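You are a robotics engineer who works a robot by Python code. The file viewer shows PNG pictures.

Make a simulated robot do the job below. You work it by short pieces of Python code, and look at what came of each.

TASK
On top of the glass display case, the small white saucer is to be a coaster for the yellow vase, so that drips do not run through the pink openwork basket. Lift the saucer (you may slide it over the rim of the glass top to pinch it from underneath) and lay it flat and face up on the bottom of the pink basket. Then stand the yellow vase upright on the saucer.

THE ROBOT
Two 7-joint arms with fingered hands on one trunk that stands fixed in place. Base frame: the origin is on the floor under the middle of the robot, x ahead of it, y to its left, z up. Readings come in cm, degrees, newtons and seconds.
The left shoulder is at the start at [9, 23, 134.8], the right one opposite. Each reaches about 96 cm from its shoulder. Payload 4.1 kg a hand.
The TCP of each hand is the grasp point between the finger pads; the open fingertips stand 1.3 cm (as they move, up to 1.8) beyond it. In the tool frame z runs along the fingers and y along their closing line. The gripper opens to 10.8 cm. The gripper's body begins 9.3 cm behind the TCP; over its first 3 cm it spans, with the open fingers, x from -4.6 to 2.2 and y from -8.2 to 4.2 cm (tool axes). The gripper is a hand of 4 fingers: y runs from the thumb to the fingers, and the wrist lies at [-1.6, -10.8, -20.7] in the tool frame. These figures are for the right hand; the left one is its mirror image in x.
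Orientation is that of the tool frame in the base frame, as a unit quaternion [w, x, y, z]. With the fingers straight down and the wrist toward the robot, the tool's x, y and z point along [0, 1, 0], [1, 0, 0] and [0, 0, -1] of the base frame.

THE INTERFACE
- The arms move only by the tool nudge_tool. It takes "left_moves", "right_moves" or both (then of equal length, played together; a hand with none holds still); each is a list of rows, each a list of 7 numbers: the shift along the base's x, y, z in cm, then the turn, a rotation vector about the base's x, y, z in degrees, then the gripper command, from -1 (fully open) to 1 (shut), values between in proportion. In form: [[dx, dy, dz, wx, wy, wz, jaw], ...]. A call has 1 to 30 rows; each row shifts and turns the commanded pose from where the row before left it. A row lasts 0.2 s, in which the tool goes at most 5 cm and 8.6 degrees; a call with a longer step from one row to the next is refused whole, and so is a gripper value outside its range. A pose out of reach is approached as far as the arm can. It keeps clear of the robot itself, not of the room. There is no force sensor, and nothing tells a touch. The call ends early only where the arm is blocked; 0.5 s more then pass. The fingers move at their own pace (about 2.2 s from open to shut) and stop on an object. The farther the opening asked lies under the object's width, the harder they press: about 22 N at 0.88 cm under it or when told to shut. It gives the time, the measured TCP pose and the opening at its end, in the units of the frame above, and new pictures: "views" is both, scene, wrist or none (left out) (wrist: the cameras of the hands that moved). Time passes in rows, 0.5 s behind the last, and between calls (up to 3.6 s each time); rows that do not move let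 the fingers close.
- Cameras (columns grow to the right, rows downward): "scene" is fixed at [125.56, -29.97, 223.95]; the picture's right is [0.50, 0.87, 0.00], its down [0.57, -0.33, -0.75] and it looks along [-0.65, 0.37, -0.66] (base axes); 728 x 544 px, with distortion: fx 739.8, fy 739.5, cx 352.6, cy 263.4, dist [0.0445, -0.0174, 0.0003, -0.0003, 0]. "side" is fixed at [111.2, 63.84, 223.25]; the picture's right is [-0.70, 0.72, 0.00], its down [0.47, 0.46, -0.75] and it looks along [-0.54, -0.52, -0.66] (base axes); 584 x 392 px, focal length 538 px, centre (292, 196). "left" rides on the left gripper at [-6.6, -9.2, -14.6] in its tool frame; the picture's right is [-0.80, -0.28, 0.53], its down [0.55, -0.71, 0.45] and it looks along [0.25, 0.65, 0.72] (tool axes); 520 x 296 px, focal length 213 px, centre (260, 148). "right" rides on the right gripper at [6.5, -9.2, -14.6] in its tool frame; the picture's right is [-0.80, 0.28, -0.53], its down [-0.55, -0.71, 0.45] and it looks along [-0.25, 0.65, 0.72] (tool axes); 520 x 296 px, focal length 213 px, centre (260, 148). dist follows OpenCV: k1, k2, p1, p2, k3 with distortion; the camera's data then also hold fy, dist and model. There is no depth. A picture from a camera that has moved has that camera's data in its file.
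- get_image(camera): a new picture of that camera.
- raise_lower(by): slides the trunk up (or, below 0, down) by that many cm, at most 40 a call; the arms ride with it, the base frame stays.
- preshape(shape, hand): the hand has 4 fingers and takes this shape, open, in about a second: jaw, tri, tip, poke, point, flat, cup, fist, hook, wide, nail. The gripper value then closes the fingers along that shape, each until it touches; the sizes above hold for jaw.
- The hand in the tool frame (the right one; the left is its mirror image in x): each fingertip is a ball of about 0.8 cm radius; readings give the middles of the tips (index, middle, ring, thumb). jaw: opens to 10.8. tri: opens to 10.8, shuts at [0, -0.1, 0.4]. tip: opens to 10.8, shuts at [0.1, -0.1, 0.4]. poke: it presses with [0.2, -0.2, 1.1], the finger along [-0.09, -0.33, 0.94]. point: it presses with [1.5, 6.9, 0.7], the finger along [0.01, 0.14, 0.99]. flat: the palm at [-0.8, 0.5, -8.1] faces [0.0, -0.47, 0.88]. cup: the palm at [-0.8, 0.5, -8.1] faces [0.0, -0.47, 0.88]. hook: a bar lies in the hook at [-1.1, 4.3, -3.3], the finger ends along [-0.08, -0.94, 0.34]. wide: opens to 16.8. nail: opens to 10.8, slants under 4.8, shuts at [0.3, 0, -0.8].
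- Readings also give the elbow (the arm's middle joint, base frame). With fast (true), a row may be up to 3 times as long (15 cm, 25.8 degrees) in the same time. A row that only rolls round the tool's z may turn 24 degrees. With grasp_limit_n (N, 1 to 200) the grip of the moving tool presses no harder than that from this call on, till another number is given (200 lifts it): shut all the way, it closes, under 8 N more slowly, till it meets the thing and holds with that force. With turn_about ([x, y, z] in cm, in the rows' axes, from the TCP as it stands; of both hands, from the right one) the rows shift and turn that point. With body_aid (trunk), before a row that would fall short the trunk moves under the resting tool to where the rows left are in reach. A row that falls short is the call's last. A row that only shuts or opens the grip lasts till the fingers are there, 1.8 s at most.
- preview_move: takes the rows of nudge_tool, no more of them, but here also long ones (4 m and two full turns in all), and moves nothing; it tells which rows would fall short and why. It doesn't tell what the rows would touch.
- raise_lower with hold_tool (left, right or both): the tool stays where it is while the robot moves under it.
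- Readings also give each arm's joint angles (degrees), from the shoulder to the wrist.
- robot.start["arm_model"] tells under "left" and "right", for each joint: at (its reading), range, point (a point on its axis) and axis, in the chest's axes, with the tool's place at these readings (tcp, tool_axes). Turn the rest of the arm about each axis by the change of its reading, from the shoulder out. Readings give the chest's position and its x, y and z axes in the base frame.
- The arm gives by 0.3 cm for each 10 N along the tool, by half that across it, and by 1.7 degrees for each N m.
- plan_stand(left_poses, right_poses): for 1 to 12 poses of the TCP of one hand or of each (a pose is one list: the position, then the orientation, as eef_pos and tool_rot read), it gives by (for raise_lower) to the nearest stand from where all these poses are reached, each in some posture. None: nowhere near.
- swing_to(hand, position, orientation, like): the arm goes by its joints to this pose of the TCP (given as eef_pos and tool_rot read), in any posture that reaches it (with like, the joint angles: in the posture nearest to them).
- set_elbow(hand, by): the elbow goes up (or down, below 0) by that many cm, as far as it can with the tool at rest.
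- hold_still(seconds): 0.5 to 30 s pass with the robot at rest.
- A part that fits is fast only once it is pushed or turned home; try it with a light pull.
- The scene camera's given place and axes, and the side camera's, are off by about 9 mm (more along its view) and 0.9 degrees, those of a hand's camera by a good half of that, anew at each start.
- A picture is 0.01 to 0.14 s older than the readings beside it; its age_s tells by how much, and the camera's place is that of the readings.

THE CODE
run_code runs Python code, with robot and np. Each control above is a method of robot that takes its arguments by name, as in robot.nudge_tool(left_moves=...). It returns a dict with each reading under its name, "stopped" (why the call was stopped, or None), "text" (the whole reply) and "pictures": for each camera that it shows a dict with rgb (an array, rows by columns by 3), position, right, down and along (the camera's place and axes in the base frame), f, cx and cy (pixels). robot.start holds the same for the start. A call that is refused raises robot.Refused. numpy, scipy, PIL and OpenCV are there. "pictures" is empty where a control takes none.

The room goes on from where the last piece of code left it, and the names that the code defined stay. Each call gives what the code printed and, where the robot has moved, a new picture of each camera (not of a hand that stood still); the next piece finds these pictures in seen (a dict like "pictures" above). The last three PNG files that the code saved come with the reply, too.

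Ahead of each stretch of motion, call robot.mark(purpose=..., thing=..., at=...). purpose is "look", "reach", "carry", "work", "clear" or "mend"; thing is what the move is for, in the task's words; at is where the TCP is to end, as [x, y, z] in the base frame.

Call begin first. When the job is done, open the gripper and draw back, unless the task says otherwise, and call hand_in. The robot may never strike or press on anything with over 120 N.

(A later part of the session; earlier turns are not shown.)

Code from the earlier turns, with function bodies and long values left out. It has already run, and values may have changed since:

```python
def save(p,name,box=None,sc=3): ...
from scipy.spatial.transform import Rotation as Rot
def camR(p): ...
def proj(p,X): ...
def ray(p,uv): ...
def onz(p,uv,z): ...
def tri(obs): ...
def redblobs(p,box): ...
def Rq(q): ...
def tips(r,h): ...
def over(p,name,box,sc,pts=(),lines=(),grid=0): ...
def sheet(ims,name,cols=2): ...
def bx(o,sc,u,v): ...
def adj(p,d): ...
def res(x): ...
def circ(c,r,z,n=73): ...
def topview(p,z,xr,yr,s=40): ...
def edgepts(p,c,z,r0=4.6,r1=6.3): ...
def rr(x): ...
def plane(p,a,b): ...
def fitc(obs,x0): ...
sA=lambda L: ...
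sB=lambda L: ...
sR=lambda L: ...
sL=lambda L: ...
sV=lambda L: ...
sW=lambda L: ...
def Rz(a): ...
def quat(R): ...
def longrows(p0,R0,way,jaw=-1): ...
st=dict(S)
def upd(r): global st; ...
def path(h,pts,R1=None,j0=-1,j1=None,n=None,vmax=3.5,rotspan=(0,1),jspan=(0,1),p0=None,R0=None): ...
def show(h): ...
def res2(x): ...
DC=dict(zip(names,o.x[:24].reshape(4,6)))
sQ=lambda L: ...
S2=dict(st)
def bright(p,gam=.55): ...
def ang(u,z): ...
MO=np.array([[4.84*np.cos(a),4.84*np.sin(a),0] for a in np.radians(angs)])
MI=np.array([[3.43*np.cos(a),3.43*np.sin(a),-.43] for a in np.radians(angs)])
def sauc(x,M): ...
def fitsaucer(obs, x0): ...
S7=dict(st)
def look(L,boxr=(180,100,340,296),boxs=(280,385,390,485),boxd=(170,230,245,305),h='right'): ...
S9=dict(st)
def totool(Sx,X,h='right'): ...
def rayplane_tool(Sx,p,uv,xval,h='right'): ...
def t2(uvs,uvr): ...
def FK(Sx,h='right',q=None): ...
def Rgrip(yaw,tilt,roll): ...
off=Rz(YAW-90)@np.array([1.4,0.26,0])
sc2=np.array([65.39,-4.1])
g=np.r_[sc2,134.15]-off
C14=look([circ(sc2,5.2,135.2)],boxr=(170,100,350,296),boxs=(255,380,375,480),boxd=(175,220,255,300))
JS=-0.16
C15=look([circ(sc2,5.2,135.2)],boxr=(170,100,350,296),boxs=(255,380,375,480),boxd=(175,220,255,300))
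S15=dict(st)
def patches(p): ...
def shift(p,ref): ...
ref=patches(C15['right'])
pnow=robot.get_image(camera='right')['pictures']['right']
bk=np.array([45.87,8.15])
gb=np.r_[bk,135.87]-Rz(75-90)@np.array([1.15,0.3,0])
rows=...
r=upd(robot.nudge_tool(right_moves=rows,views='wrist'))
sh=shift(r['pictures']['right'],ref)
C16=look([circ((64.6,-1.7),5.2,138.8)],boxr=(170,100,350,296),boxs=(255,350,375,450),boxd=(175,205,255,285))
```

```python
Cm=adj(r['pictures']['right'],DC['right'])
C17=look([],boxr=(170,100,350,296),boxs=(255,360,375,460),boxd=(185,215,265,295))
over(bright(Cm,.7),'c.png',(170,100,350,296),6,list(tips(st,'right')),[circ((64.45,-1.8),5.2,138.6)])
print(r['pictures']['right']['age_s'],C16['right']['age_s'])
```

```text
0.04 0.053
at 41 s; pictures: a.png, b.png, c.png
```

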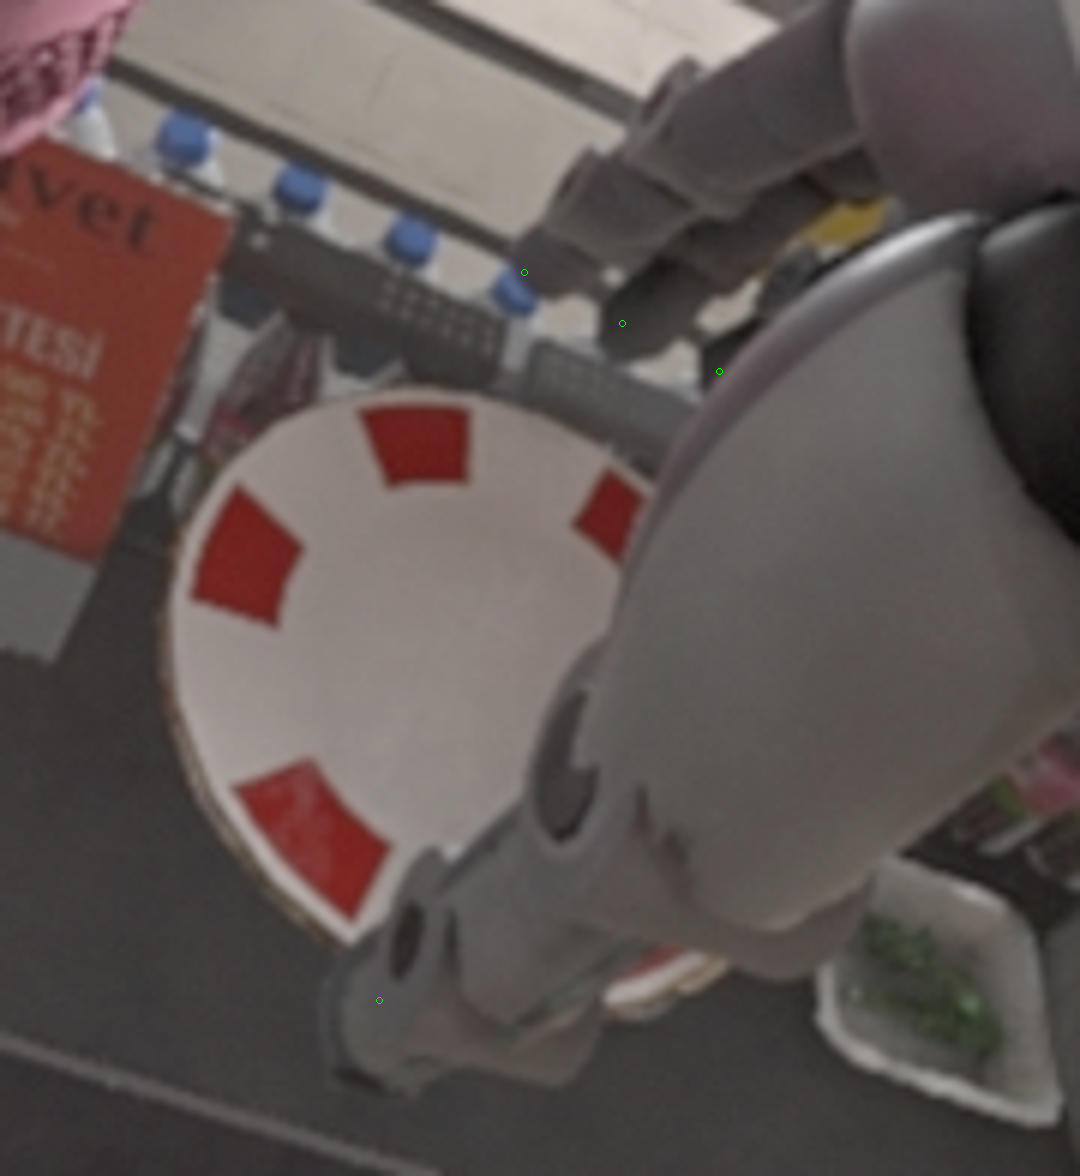

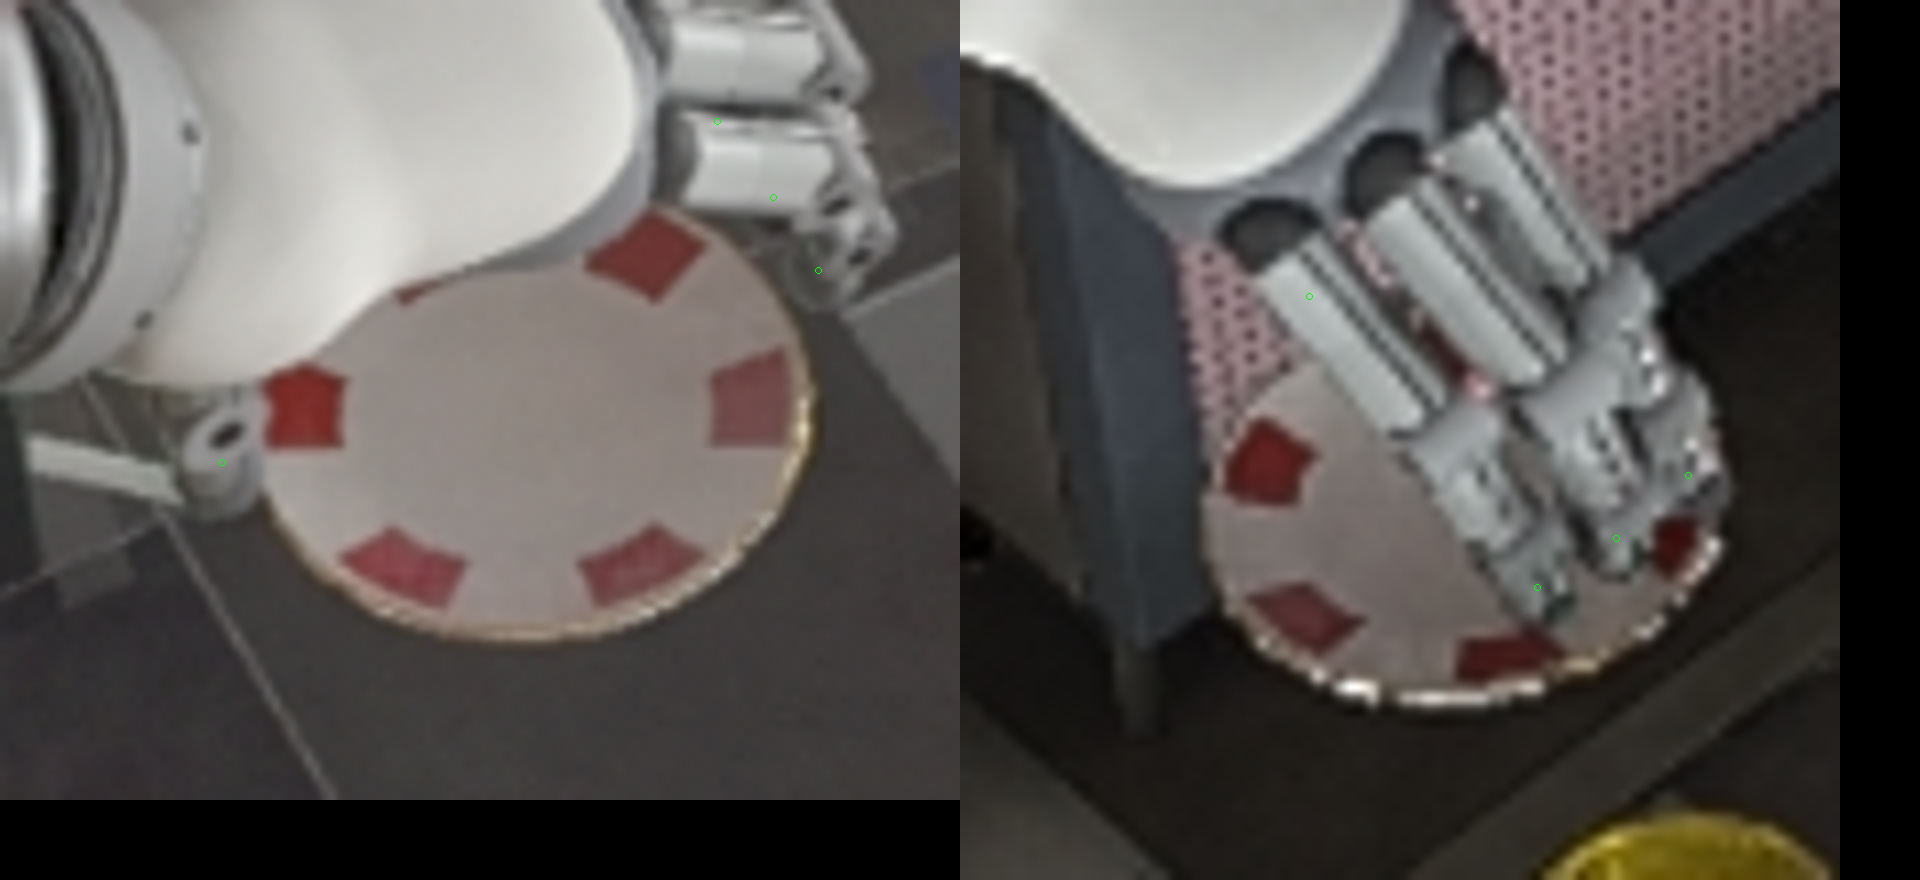

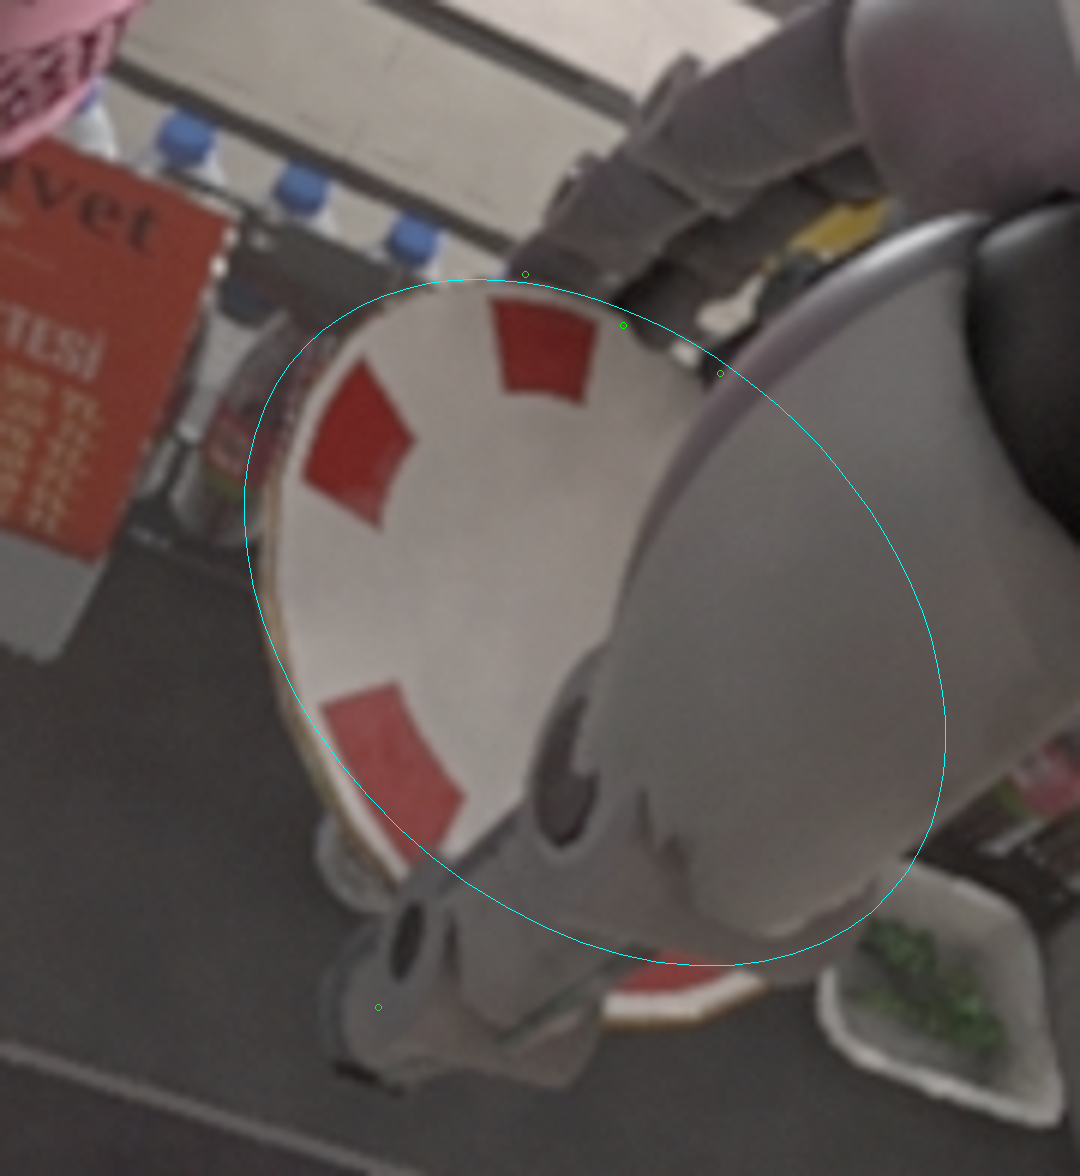

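```python
oR=[(C17['right'],bx((170,100),6,*u),MO) for u in [(358,411),(472,406),(611,466),(237,484),(190,596),(232,789),(354,923)]]+[(C17['right'],bx((170,100),6,*u),MI) for u in [(387,490),(468,483),(571,523),(305,548),(277,629),(311,758),(392,850)]]
oS=[(C17['scene'],bx((255,360),8,*u),MO) for u in [(707,246),(782,345),(788,447),(706,555),(598,609),(444,610),(338,556)]]+[(C17['scene'],bx((255,360),8,*u),MI) for u in [(584,266),(657,304),(708,379),(710,446),(657,521),(577,564),(469,566),(395,524),(345,448),(347,378)]]
for ob in (oR,oS,oR+oS):
    x,s=fitsaucer(ob,[64.3,-1.3,135.3,0,0,18]);print(x,s)
# contact radii seen so far against an eight-sided outline
def octr(a,R=5.2,rho=.72):
    V=np.array([[R*np.cos(t),R*np.sin(t)] for t in np.radians(np.arange(9)*45)])
    for r_ in np.arange(4.8,6.2,.01):
        p=r_*np.array([np.cos(np.radians(a)),np.sin(np.radians(a))])
        d=min(np.linalg.norm(p-(A+np.clip((p-A)@(B-A)/((B-A)@(B-A)),0,1)*(B-A))) for A,B in zip(V[:-1],V[1:]))
        if d>=rho and r_>5.2: return r_
for nm,Sx,c,th in (('S2',S2,(68.64,-2.18),.3),('S7',S7,(68.1,-2.2),-2.3),('S9',S9,(68.32,-2.15),-2.3),('S15',S15,(65.39,-4.15),9)):
    T=tips(Sx,'right')[:,:2]-c; a=np.degrees(np.arctan2(T[:,1],T[:,0]))-th
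    print(nm,a.round(0),np.linalg.norm(T,axis=1),np.array([octr(b) for b in a]))
```

```text
[ 64.12  -1.58 135.47  -0.54  -0.36  16.69] 0.3199931801598156
[ 64.08  -1.54 135.36  -0.82   0.45  17.2 ] 0.22005606002605627
[ 64.12  -1.55 135.42  -0.31  -0.01  16.81] 0.2828441038661457
S2 [  36.   18.    0. -161.] [6.3  5.48 5.79 5.58] [5.68 5.55 5.92 5.54]
S7 [  38.   21.    3. -159.] [6.7  6.36 5.87 5.74] [5.74 5.53 5.87 5.53]
S9 [  39.   22.    4. -160.] [5.97 5.18 5.72 5.56] [5.78 5.53 5.84 5.54]
S15 [ 101.   82.   63. -115.] [5.74 5.59 5.52 5.22] [5.64 5.71 5.55 5.53]
at 41 s; pictures: none, as the robot has not moved
```

```python
JT=[-1,-0.58,-0.5,-0.45,-0.39,-0.37,-0.28,-0.22,-0.16]
MY=[9.17,7.45,7.14,6.92,6.58,6.49,6.2,5.92,5.58];MZ=[-1.84,-.42,-.12,.02,.17,.2,.36,.41,.42]
def mid(j): return np.array([-0.98,np.interp(j,JT,MY),np.interp(j,JT,MZ)])
Rn2=Rgrip(85,10,9)
def tiprows(seq,p0,R0):
    rows=[]
    for m,R,j in seq:
        p=np.array(m)-R@mid(j); rows.append([float(a) for a in list(p-p0)+list(np.degrees(Rot.from_matrix(R@R0.T).as_rotvec()))+[j]]); p0=p;R0=R
    return rows,p0
def ss(n): t=np.linspace(0,1,n+1)[1:]; return 3*t*t-2*t**3
from scipy.spatial.transform import Slerp
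def sl(Ra,Rb,u): return Slerp([0,1],Rot.from_matrix([Ra,Rb]))(np.clip(u,0,1)).as_matrix()
pc=np.array([62.97,-1.84,137.68]);Rc=Rq(st['right_tool_rot'])
m0=pc+Rc@mid(-0.16); m1=np.array([64.41,4.68,135.05]); m2=np.array([64.05,0.55,134.92])
seq=[]
for u in ss(9):
    a=min(1,u/0.35); b=np.clip((u-0.15)/0.85,0,1)
    seq.append((np.r_[m0[:2]+(m1-m0)[:2]*a,m0[2]+0.5*a*(1-b)+(m1-m0)[2]*b],sl(Rc,Rn2,u/0.4),-0.16-0.40*min(1,u/0.25)))
rowsA,pA=tiprows(seq,pc,Rc)
rowsB,pB=tiprows([(m1+(m2-m1)*u,Rn2,-0.56+0.375*u) for u in ss(9)],pA,Rn2)
print(np.array(rowsA).round(2),pA,np.array(rowsB).round(2),pB)
robot.mark(purpose='mend',thing='small white saucer',at=[float(a) for a in pB])
r=upd(robot.nudge_tool(right_moves=rowsA));show('right')
T=tips(st,'right')
if not st['stopped'] and abs(T[1,2]-135.05)<0.25 and T[1,1]>4.3 and T[3,1]<-9.2:
    r=upd(robot.nudge_tool(right_moves=rowsB));show('right')
C18=look([circ((63.81,-5.1),5.2,135.2)],boxr=(170,100,350,296),boxs=(245,370,365,470),boxd=(180,215,260,295));S18=dict(st)
```

```text
[[-0.02 -0.2  -0.01 -0.18 -0.16 -0.07 -0.21]
 [-0.06 -0.25 -0.13 -0.47 -0.44 -0.18 -0.36]
 [-0.14 -0.39 -0.92 -0.69 -0.63 -0.26 -0.56]
 [ 0.01  0.25 -0.5  -0.73 -0.67 -0.27 -0.56]
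 [ 0.    0.   -0.72  0.    0.    0.   -0.56]
 [ 0.    0.   -0.69  0.    0.    0.   -0.56]
 [ 0.    0.   -0.58  0.    0.    0.   -0.56]
 [ 0.    0.   -0.4   0.    0.    0.   -0.56]
 [ 0.    0.   -0.15  0.    0.    0.   -0.56]] [ 62.76  -2.43 133.59] [[-0.   -0.1   0.05  0.    0.    0.   -0.55]
 [-0.   -0.27  0.14  0.    0.    0.   -0.51]
 [-0.01 -0.37  0.17  0.    0.    0.   -0.46]
 [-0.01 -0.37  0.18  0.    0.    0.   -0.4 ]
 [-0.02 -0.45  0.14  0.    0.    0.   -0.34]
 [-0.03 -0.48  0.11  0.    0.    0.   -0.28]
 [-0.02 -0.33  0.07  0.    0.    0.   -0.23]
 [-0.02 -0.2   0.03  0.    0.    0.   -0.2 ]
 [-0.01 -0.07  0.01  0.    0.    0.   -0.19]] [ 62.65  -5.08 134.48]
right t 42.6 pos [62.86, -2.61, 133.57] rot [-0.077, 0.036, 0.992, 0.094] open 13.02 stopped None
 tips tool [[0.83, 7.28, -0.26], [-0.81, 7.34, -0.15], [-2.8, 7.39, -0.6], [-0.92, -7.18, -0.42]]
 tips base [[62.71, 4.52, 135.27], [64.31, 4.51, 134.91], [66.34, 4.36, 135.04], [63.21, -9.78, 132.53]]
 joints [93.7, 51.5, -58.9, 88.3, 129.7, -68.3, -23.4] elbow [42.17, -40.46, 143.32] chest [0.65, 0.05, 131.82]
right t 44.9 pos [62.59, -5.09, 134.39] rot [-0.077, 0.036, 0.992, 0.094] open 9.7 stopped None
 tips tool [[0.76, 5.69, 0.35], [-1.05, 5.8, 0.43], [-2.81, 5.73, 0.02], [-0.72, -5.83, 0.2]]
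 tips base [[62.28, 0.6, 135.2], [64.06, 0.62, 134.85], [65.85, 0.37, 134.96], [62.77, -10.8, 133.03]]
 joints [92.9, 53.9, -57.3, 88.4, 130.9, -70.7, -24.5] elbow [41.0, -42.25, 143.29] chest [0.64, 0.04, 131.82]
at 45 s; pictures: scene, right, side, a.png, b.png
```

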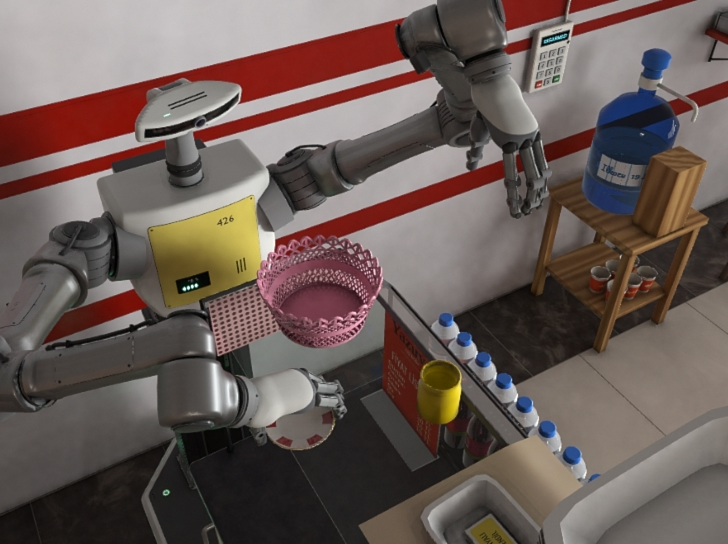

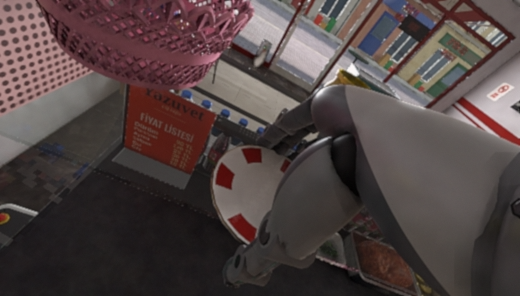

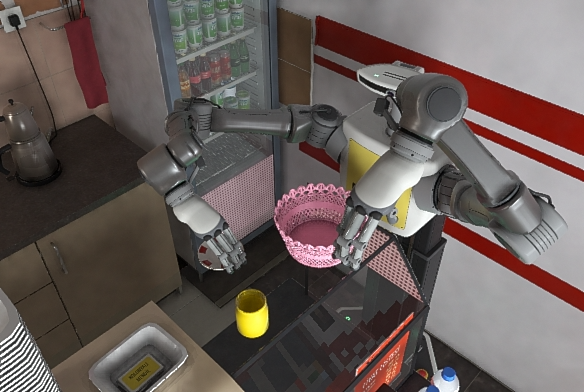

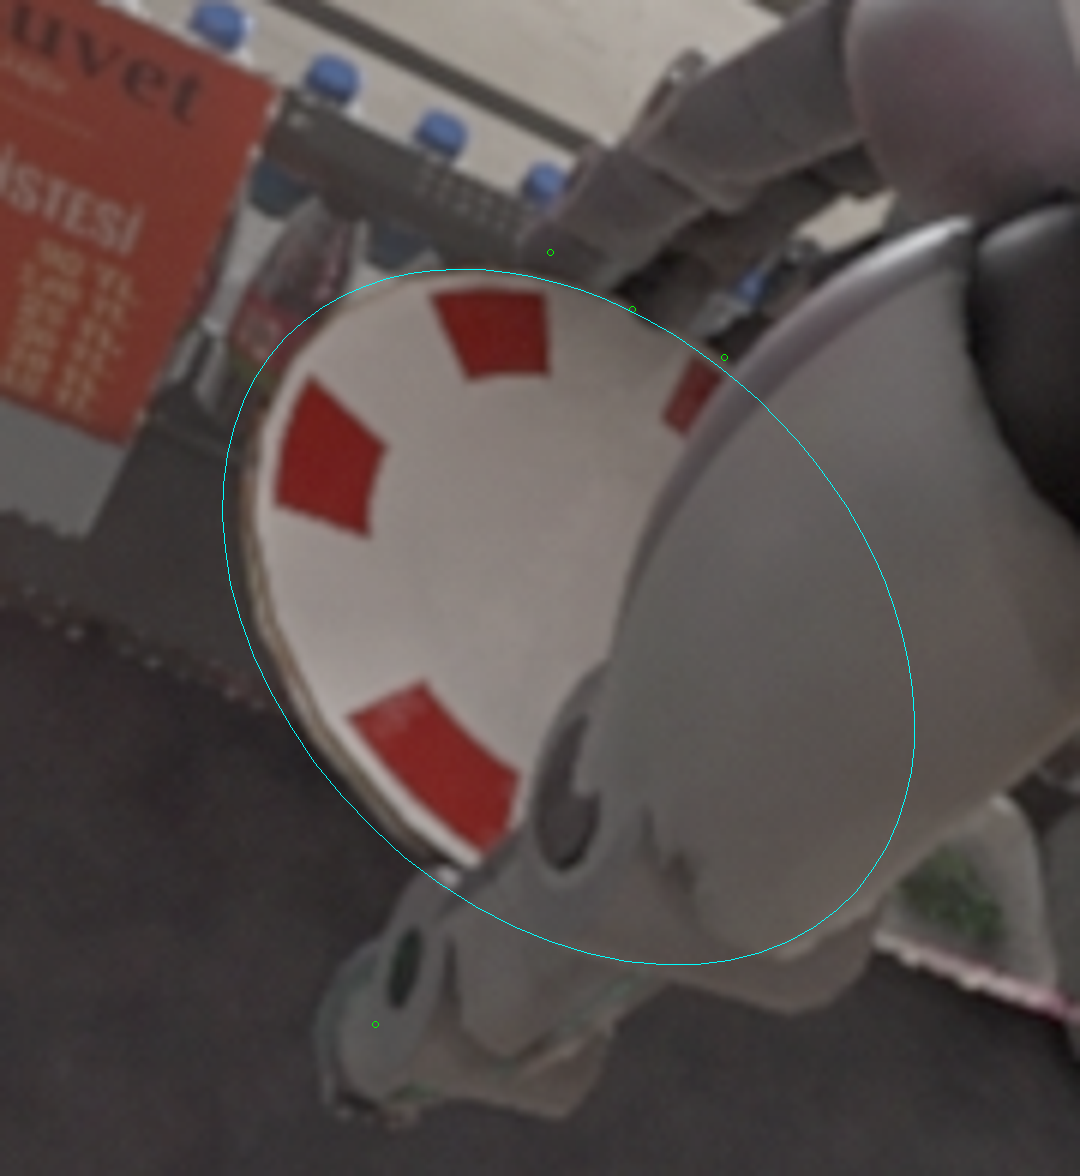

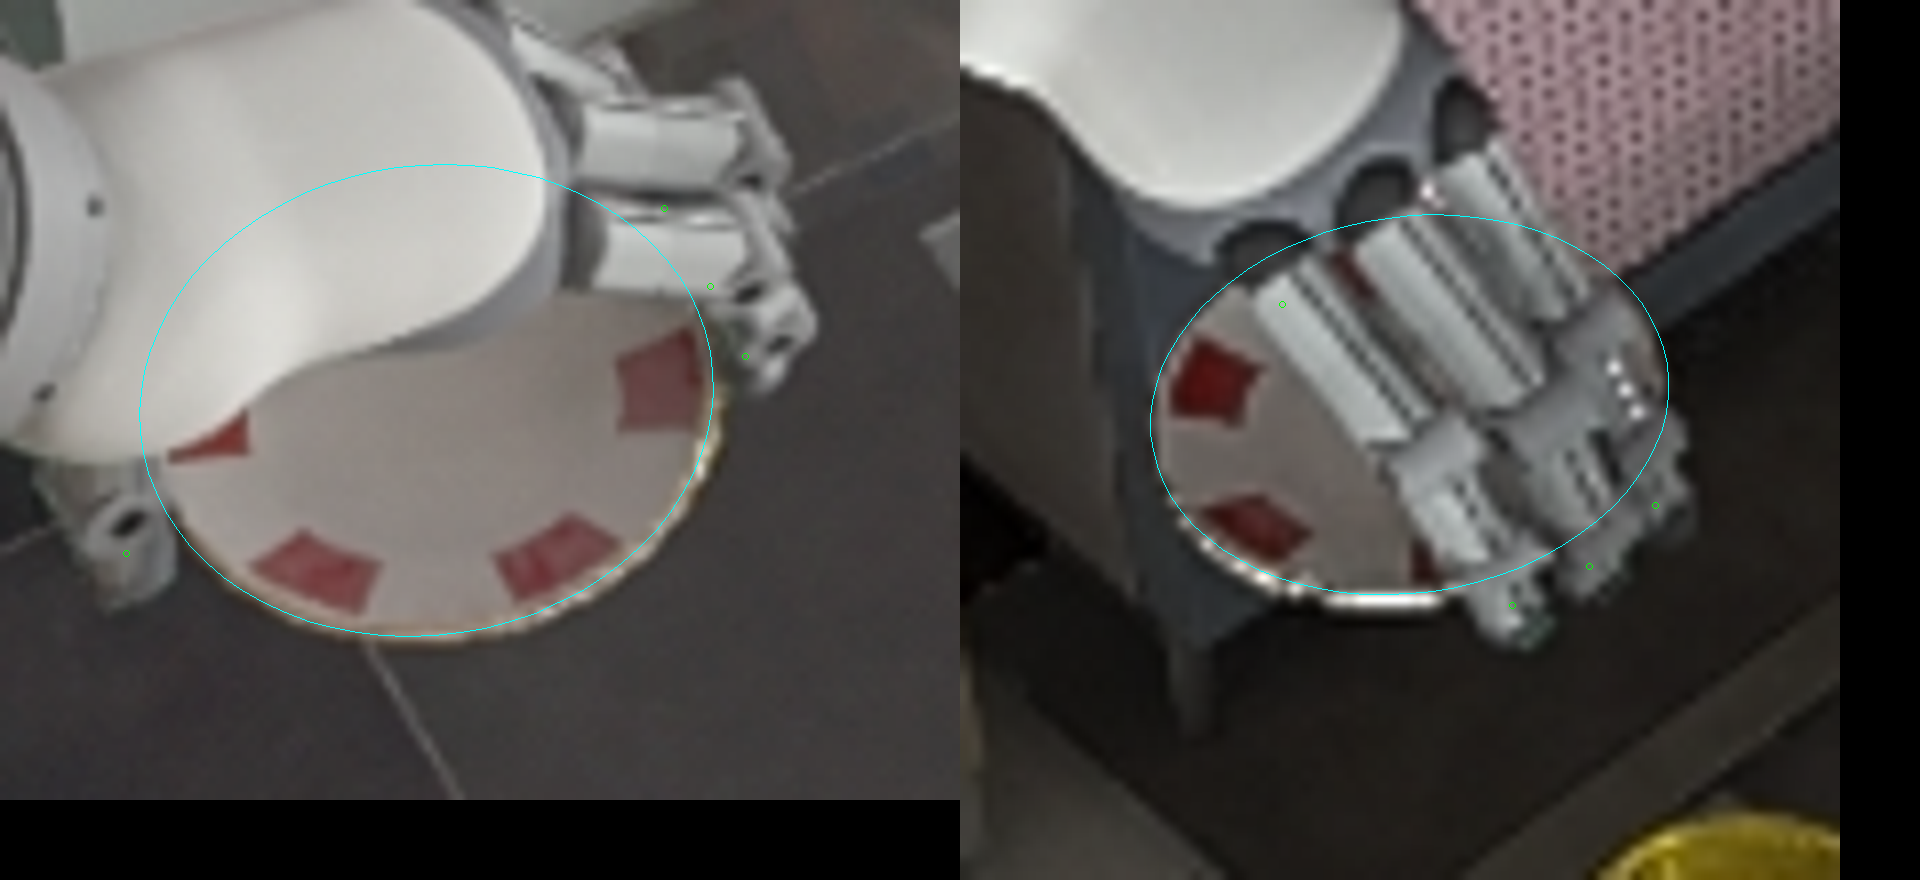

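```python
r=upd(robot.nudge_tool(right_moves=[[0,0,0,0,0,0,1]]*4,grasp_limit_n=7));show('right')
C19=look([circ((63.98,-4.97),5.2,135.2)],boxr=(170,100,350,296),boxs=(245,370,365,470),boxd=(180,215,260,295));S19=dict(st)
def patches(p): return [(c.round(2).tolist(),int(a)) for c,a in redblobs(p,(205,140,285,262)) if a>100]
print(patches(C18['right']));print(patches(C19['right']))
```

```text
right t 46.4 pos [62.54, -5.06, 134.46] rot [-0.077, 0.035, 0.992, 0.096] open 8.44 stopped None
 tips tool [[0.9, 5.27, 0.42], [-1.04, 5.32, 0.36], [-2.75, 5.38, 0.02], [-0.64, -4.91, 0.23]]
 tips base [[62.04, 0.23, 135.17], [63.96, 0.16, 134.93], [65.7, 0.06, 135.0], [62.72, -9.86, 133.23]]
 joints [92.8, 53.9, -57.2, 88.4, 131.0, -70.6, -24.6] elbow [41.31, -42.13, 143.26] chest [0.59, 0.07, 131.82]
[([250.87, 155.28], 187), ([224.22, 176.55], 330), ([243.14, 227.15], 425)]
[([251.12, 156.65], 254), ([223.11, 179.26], 343), ([241.14, 228.63], 376)]
at 46 s; pictures: scene, right, side, a.png, b.png
```

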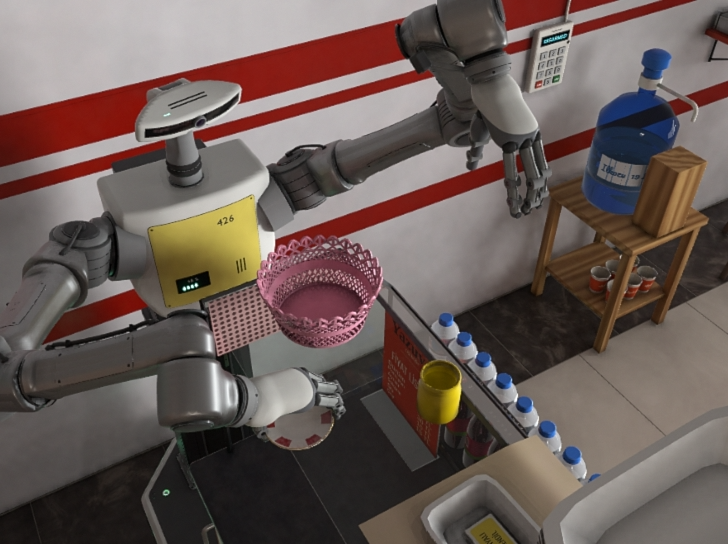

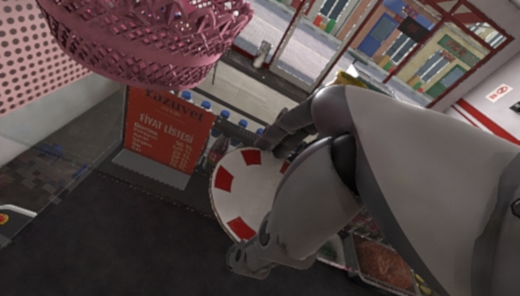

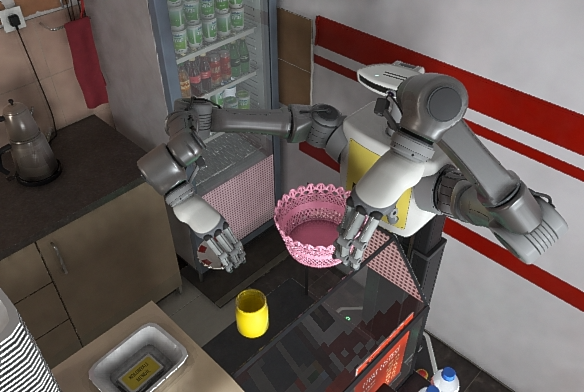

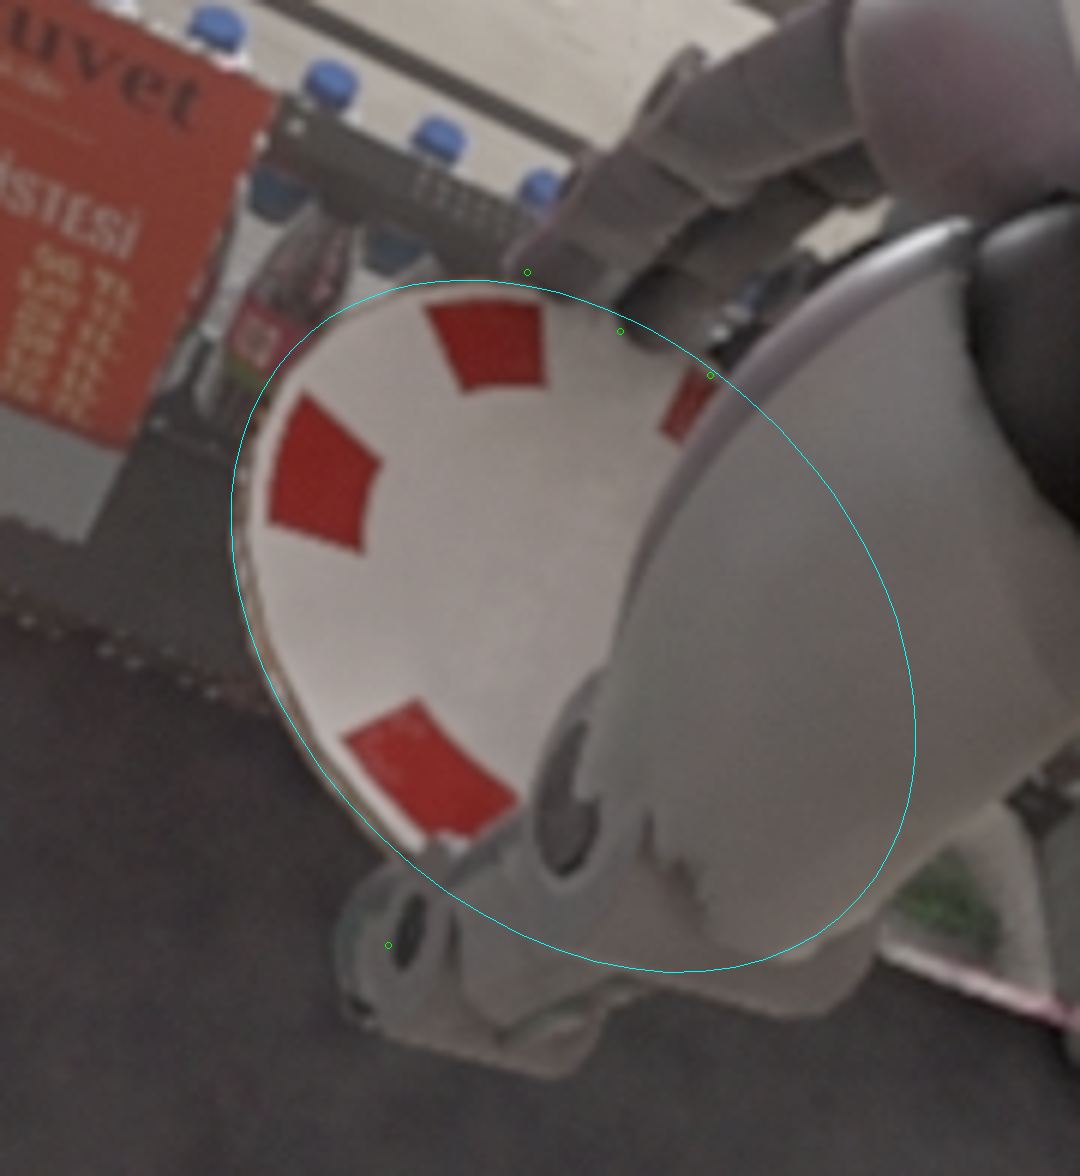

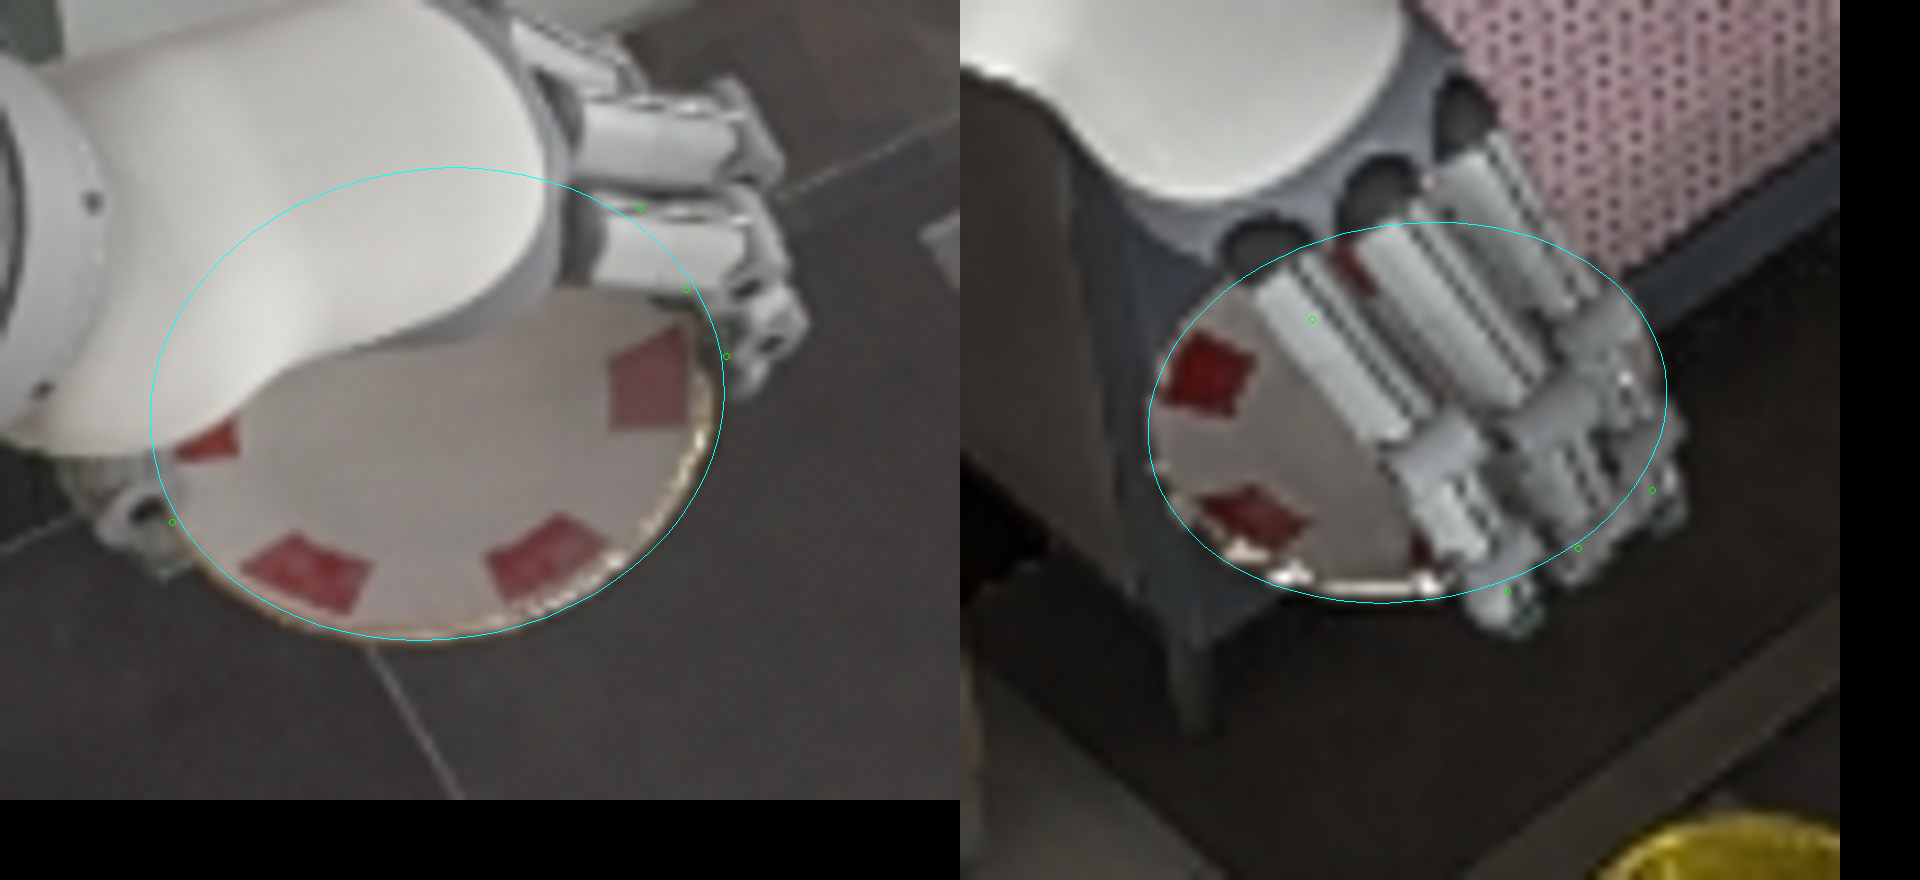

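```python
ref=patches(C19['right'])
pn=robot.get_image(camera='right');print('before',shift(pn['pictures']['right'],ref),pn.get('t'))
robot.mark(purpose='carry',thing='small white saucer',at=[float(a) for a in gb])
r=upd(robot.nudge_tool(right_moves=[[0,0,dz,0,0,0,1] for dz in (0.2,0.35,0.25)],views='wrist'));show('right')
print('lifted',shift(r['pictures']['right'],ref))
for i in range(8):
    pn=robot.get_image(camera='right');print(i,shift(pn['pictures']['right'],ref),pn.get('t'))
C20=look([circ((63.9,-5.15),5.2,135.95)],boxr=(170,100,350,296),boxs=(245,370,365,470),boxd=(180,215,260,295));S20=dict(st)
```

```text
before [[-1.2, -0.0], [0.0, 0.0], [0.1, 0.1]] None
right t 47.5 pos [62.53, -5.16, 135.01] rot [-0.077, 0.037, 0.992, 0.094] open 8.44 stopped None
 tips tool [[0.93, 5.27, 0.5], [-1.01, 5.13, 0.36], [-2.75, 5.38, 0.02], [-0.64, -4.91, 0.23]]
 tips base [[62.0, 0.15, 135.63], [63.92, -0.13, 135.43], [65.71, -0.05, 135.52], [62.7, -9.96, 133.8]]
 joints [94.2, 54.2, -58.2, 87.9, 132.0, -70.8, -24.7] elbow [41.0, -41.94, 144.07] chest [0.61, 0.05, 131.87]
lifted [[-0.5, 0.2], [-0.2, 0.3], [0.1, 0.5]]
0 [[-28.3, 22.8], [-0.3, 0.2], [0.0, 0.4]] None
1 [[-1.1, 0.4], [-0.2, 0.3], [0.0, 0.4]] None
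2 [[-28.2, 22.9], [-0.2, 0.2], [0.1, 0.4]] None
3 [[-28.3, 22.8], [-0.3, 0.2], [0.0, 0.4]] None
4 [[-28.2, 22.8], [-0.2, 0.2], [0.1, 0.4]] None
5 [[-28.2, 22.9], [-0.2, 0.3], [0.1, 0.5]] None
6 [[-1.3, 0.5], [-0.2, 0.3], [0.1, 0.4]] None
7 [[-1.1, 0.3], [-0.2, 0.3], [0.0, 0.4]] None
at 48 s; pictures: scene, right, side, a.png, b.png
```

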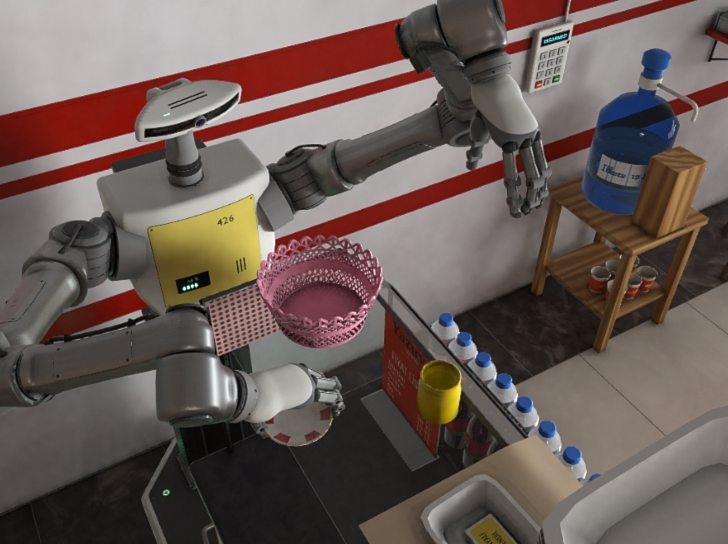

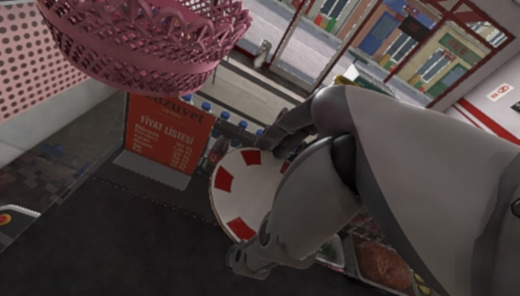

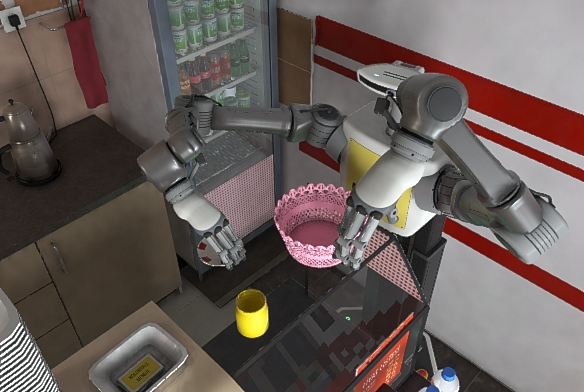

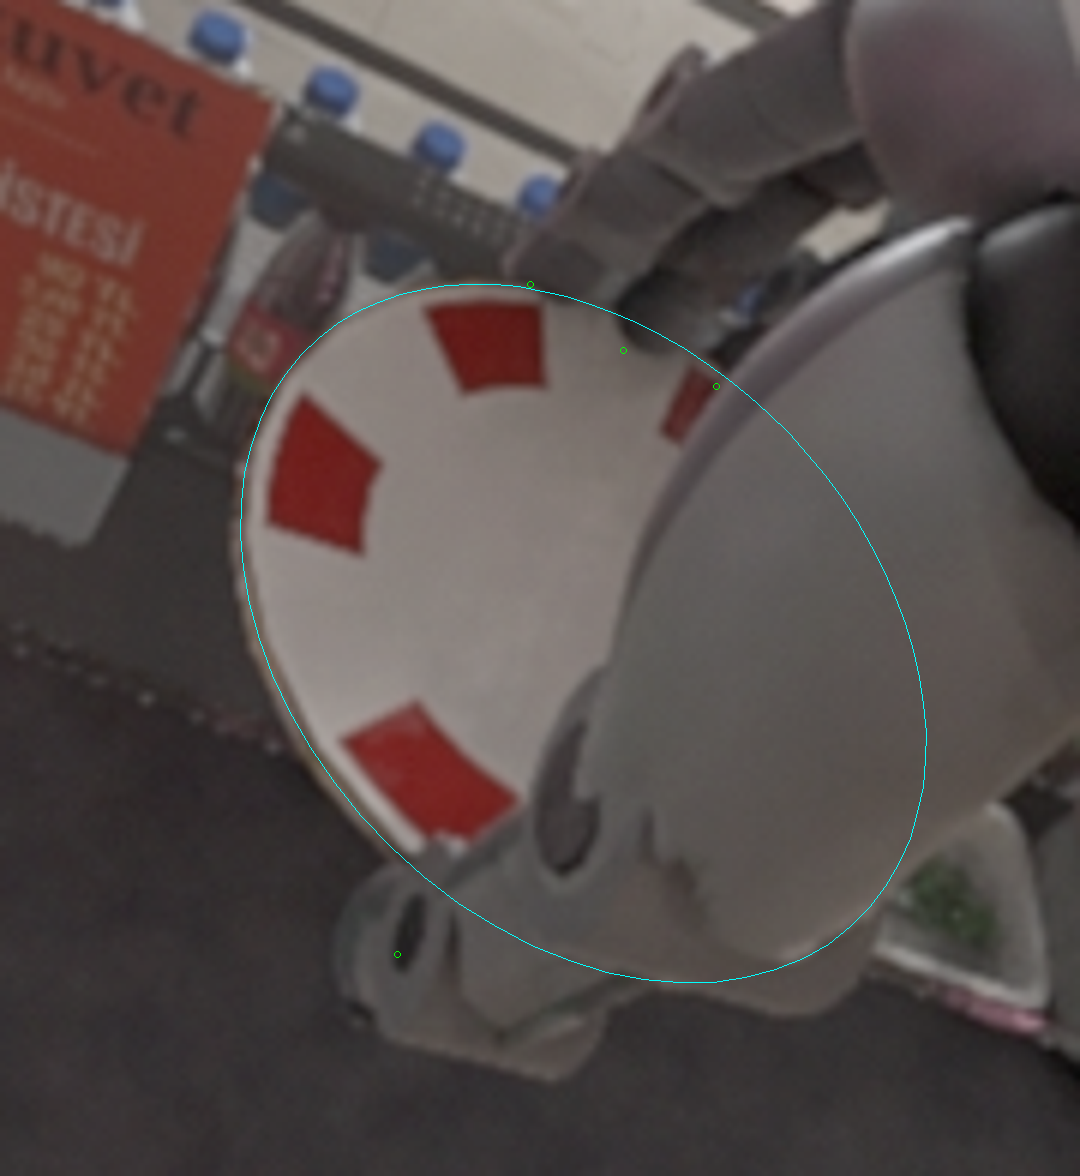

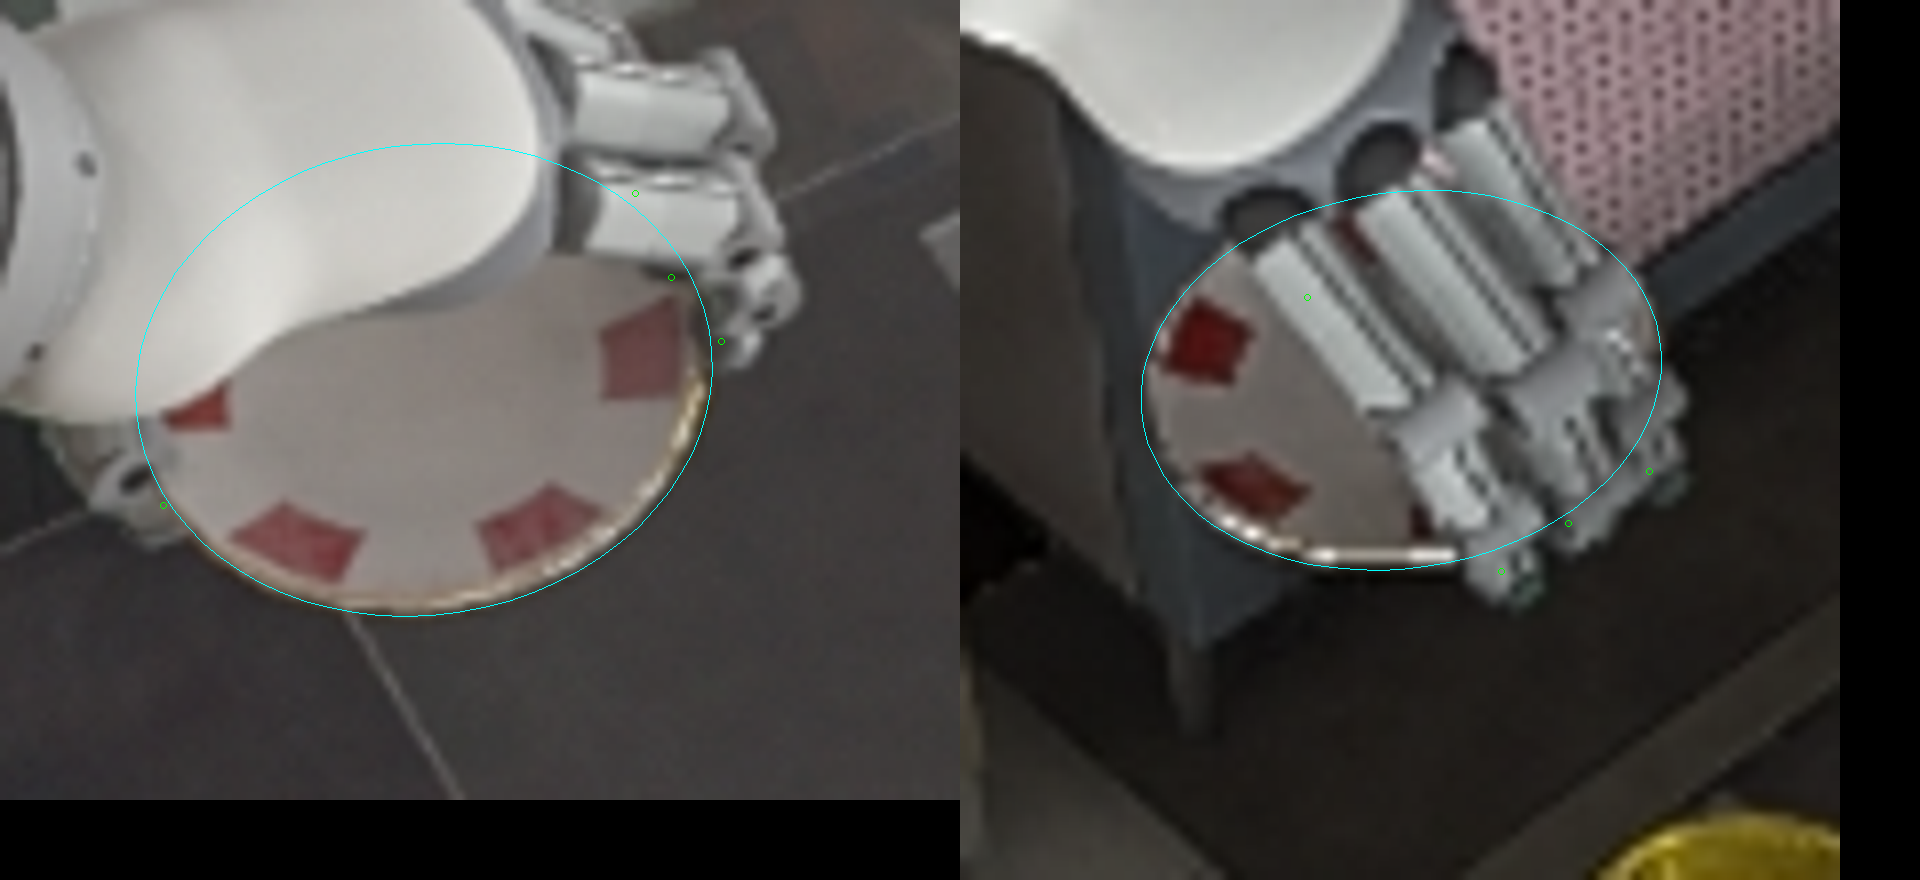

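```python
pn=robot.get_image(camera='right');sh=shift(pn['pictures']['right'],ref[1:]);print('now',sh)
Rb=Rgrip(75,1.0,9)
gb=np.r_[bk,135.78]-Rz(75-90)@np.array([1.15,0.3,0]);print(gb)
p0=np.array([62.56,-5.12,135.22]);R0=Rq(st['right_tool_rot'])
rows=path('right',[(62.4,-5.0,138),(60.8,-3.3,143),(56.5,0,147),(49.8,5.0,147.6),(45.4,7.7,145),(gb[0],gb[1],141),gb],Rb,j0=1,n=24,rotspan=(0.12,.8),p0=p0,R0=R0)
hp=np.array([[.9,5.3,.5,.8],[-1,5.2,.4,.8],[-2.8,5.4,0,.8],[-.64,-4.9,.2,.9],[-.5,-5.3,-2,1.2],[0,-4.4,-5.2,1.4],[-1,6.4,-1.4,1.1],[-3,6.4,-1.7,1.1],[-1,6.6,-4.5,1.2],[-3.2,6.6,-4.6,1.2],[1,4.7,-3.9,1.2],[-3.6,3.2,-9,1.5],[1.2,3.2,-9,1.5],[-1,-6.5,-10.5,1.8],[6.5,-9.2,-14.6,2.5]])
sr=totool(S20,circ((63.85,-5.2),5.2,135.75,25)); hp=np.r_[hp,np.c_[sr,np.full(25,.2)]]
def basket_clear(P,rad):
    rr_=np.linalg.norm(P[:,:2]-bk,axis=1); out=[]
    prof=np.array([[7.25,134.3],[8.5,139.1],[10.05,143.5]])
    for a,z,q in zip(rr_,P[:,2],rad):
        p=np.array([a,z]);out.append(min(np.linalg.norm(p-(A+np.clip((p-A)@(B-A)/((B-A)@(B-A)),0,1)*(B-A))) for A,B in zip(prof[:-1],prof[1:]))-q)
    return np.array(out)
p=p0.copy();R=R0.copy();cl=[]
for row in rows:
    p=p+row[:3];R=Rot.from_rotvec(np.radians(row[3:6])).as_matrix()@R
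    cl.append(basket_clear(p+hp[:,:3]@R.T,hp[:,3]).min())
print(np.array(cl),max(np.linalg.norm(a[:3]) for a in rows))
pv=robot.preview_move(right_moves=rows);print(pv['text'])
if np.abs(sh).max()<1.5 and min(cl)>0.1 and 'every row is in reach' in pv['text']:
    robot.mark(purpose='carry',thing='small white saucer',at=[float(a) for a in gb])
    r=upd(robot.nudge_tool(right_moves=rows,views='wrist'));show('right')
    print(shift(r['pictures']['right'],ref[1:]))
    C21=look([circ(bk,7.16,134.47),circ(bk,10,143.5)],boxr=(150,100,350,296),boxs=(245,230,385,355),boxd=(265,175,365,275));S21=dict(st)
```

```text
now [[-0.2, 0.3], [0.1, 0.5]]
[ 44.68   8.16 135.78]
[8.45 8.26 7.98 7.7  7.14 5.93 4.69 3.68 3.28 3.09 3.1  3.14 2.51 3.   3.59 3.74 2.88 2.2  1.63 1.15 0.83 0.6  0.46 0.41] 2.575276387026935
every row is in reach
right fingertips at the last pose, as now bent (base frame): [[45.2, 13.5, 135.6], [47.0, 13.0, 135.3], [48.9, 12.7, 135.4], [44.0, 3.4, 135.4]]
right t 53.6 pos [44.79, 8.32, 135.71] rot [-0.074, 0.129, 0.989, 0.019] open 8.52 stopped None
 tips tool [[0.93, 5.27, 0.5], [-0.9, 5.13, 0.4], [-2.77, 5.45, -0.02], [-0.58, -5.0, 0.25]]
 tips base [[45.19, 13.67, 135.45], [46.92, 13.07, 135.27], [48.85, 12.89, 135.41], [44.02, 3.36, 135.28]]
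 joints [113.8, 52.2, -71.0, 120.4, 117.2, -50.4, 23.6] elbow [38.98, -37.49, 153.92] chest [0.52, 0.09, 131.65]
[[-0.5, 0.0], [-1.3, -2.2]]
at 54 s; pictures: scene, right, side, a.png
```

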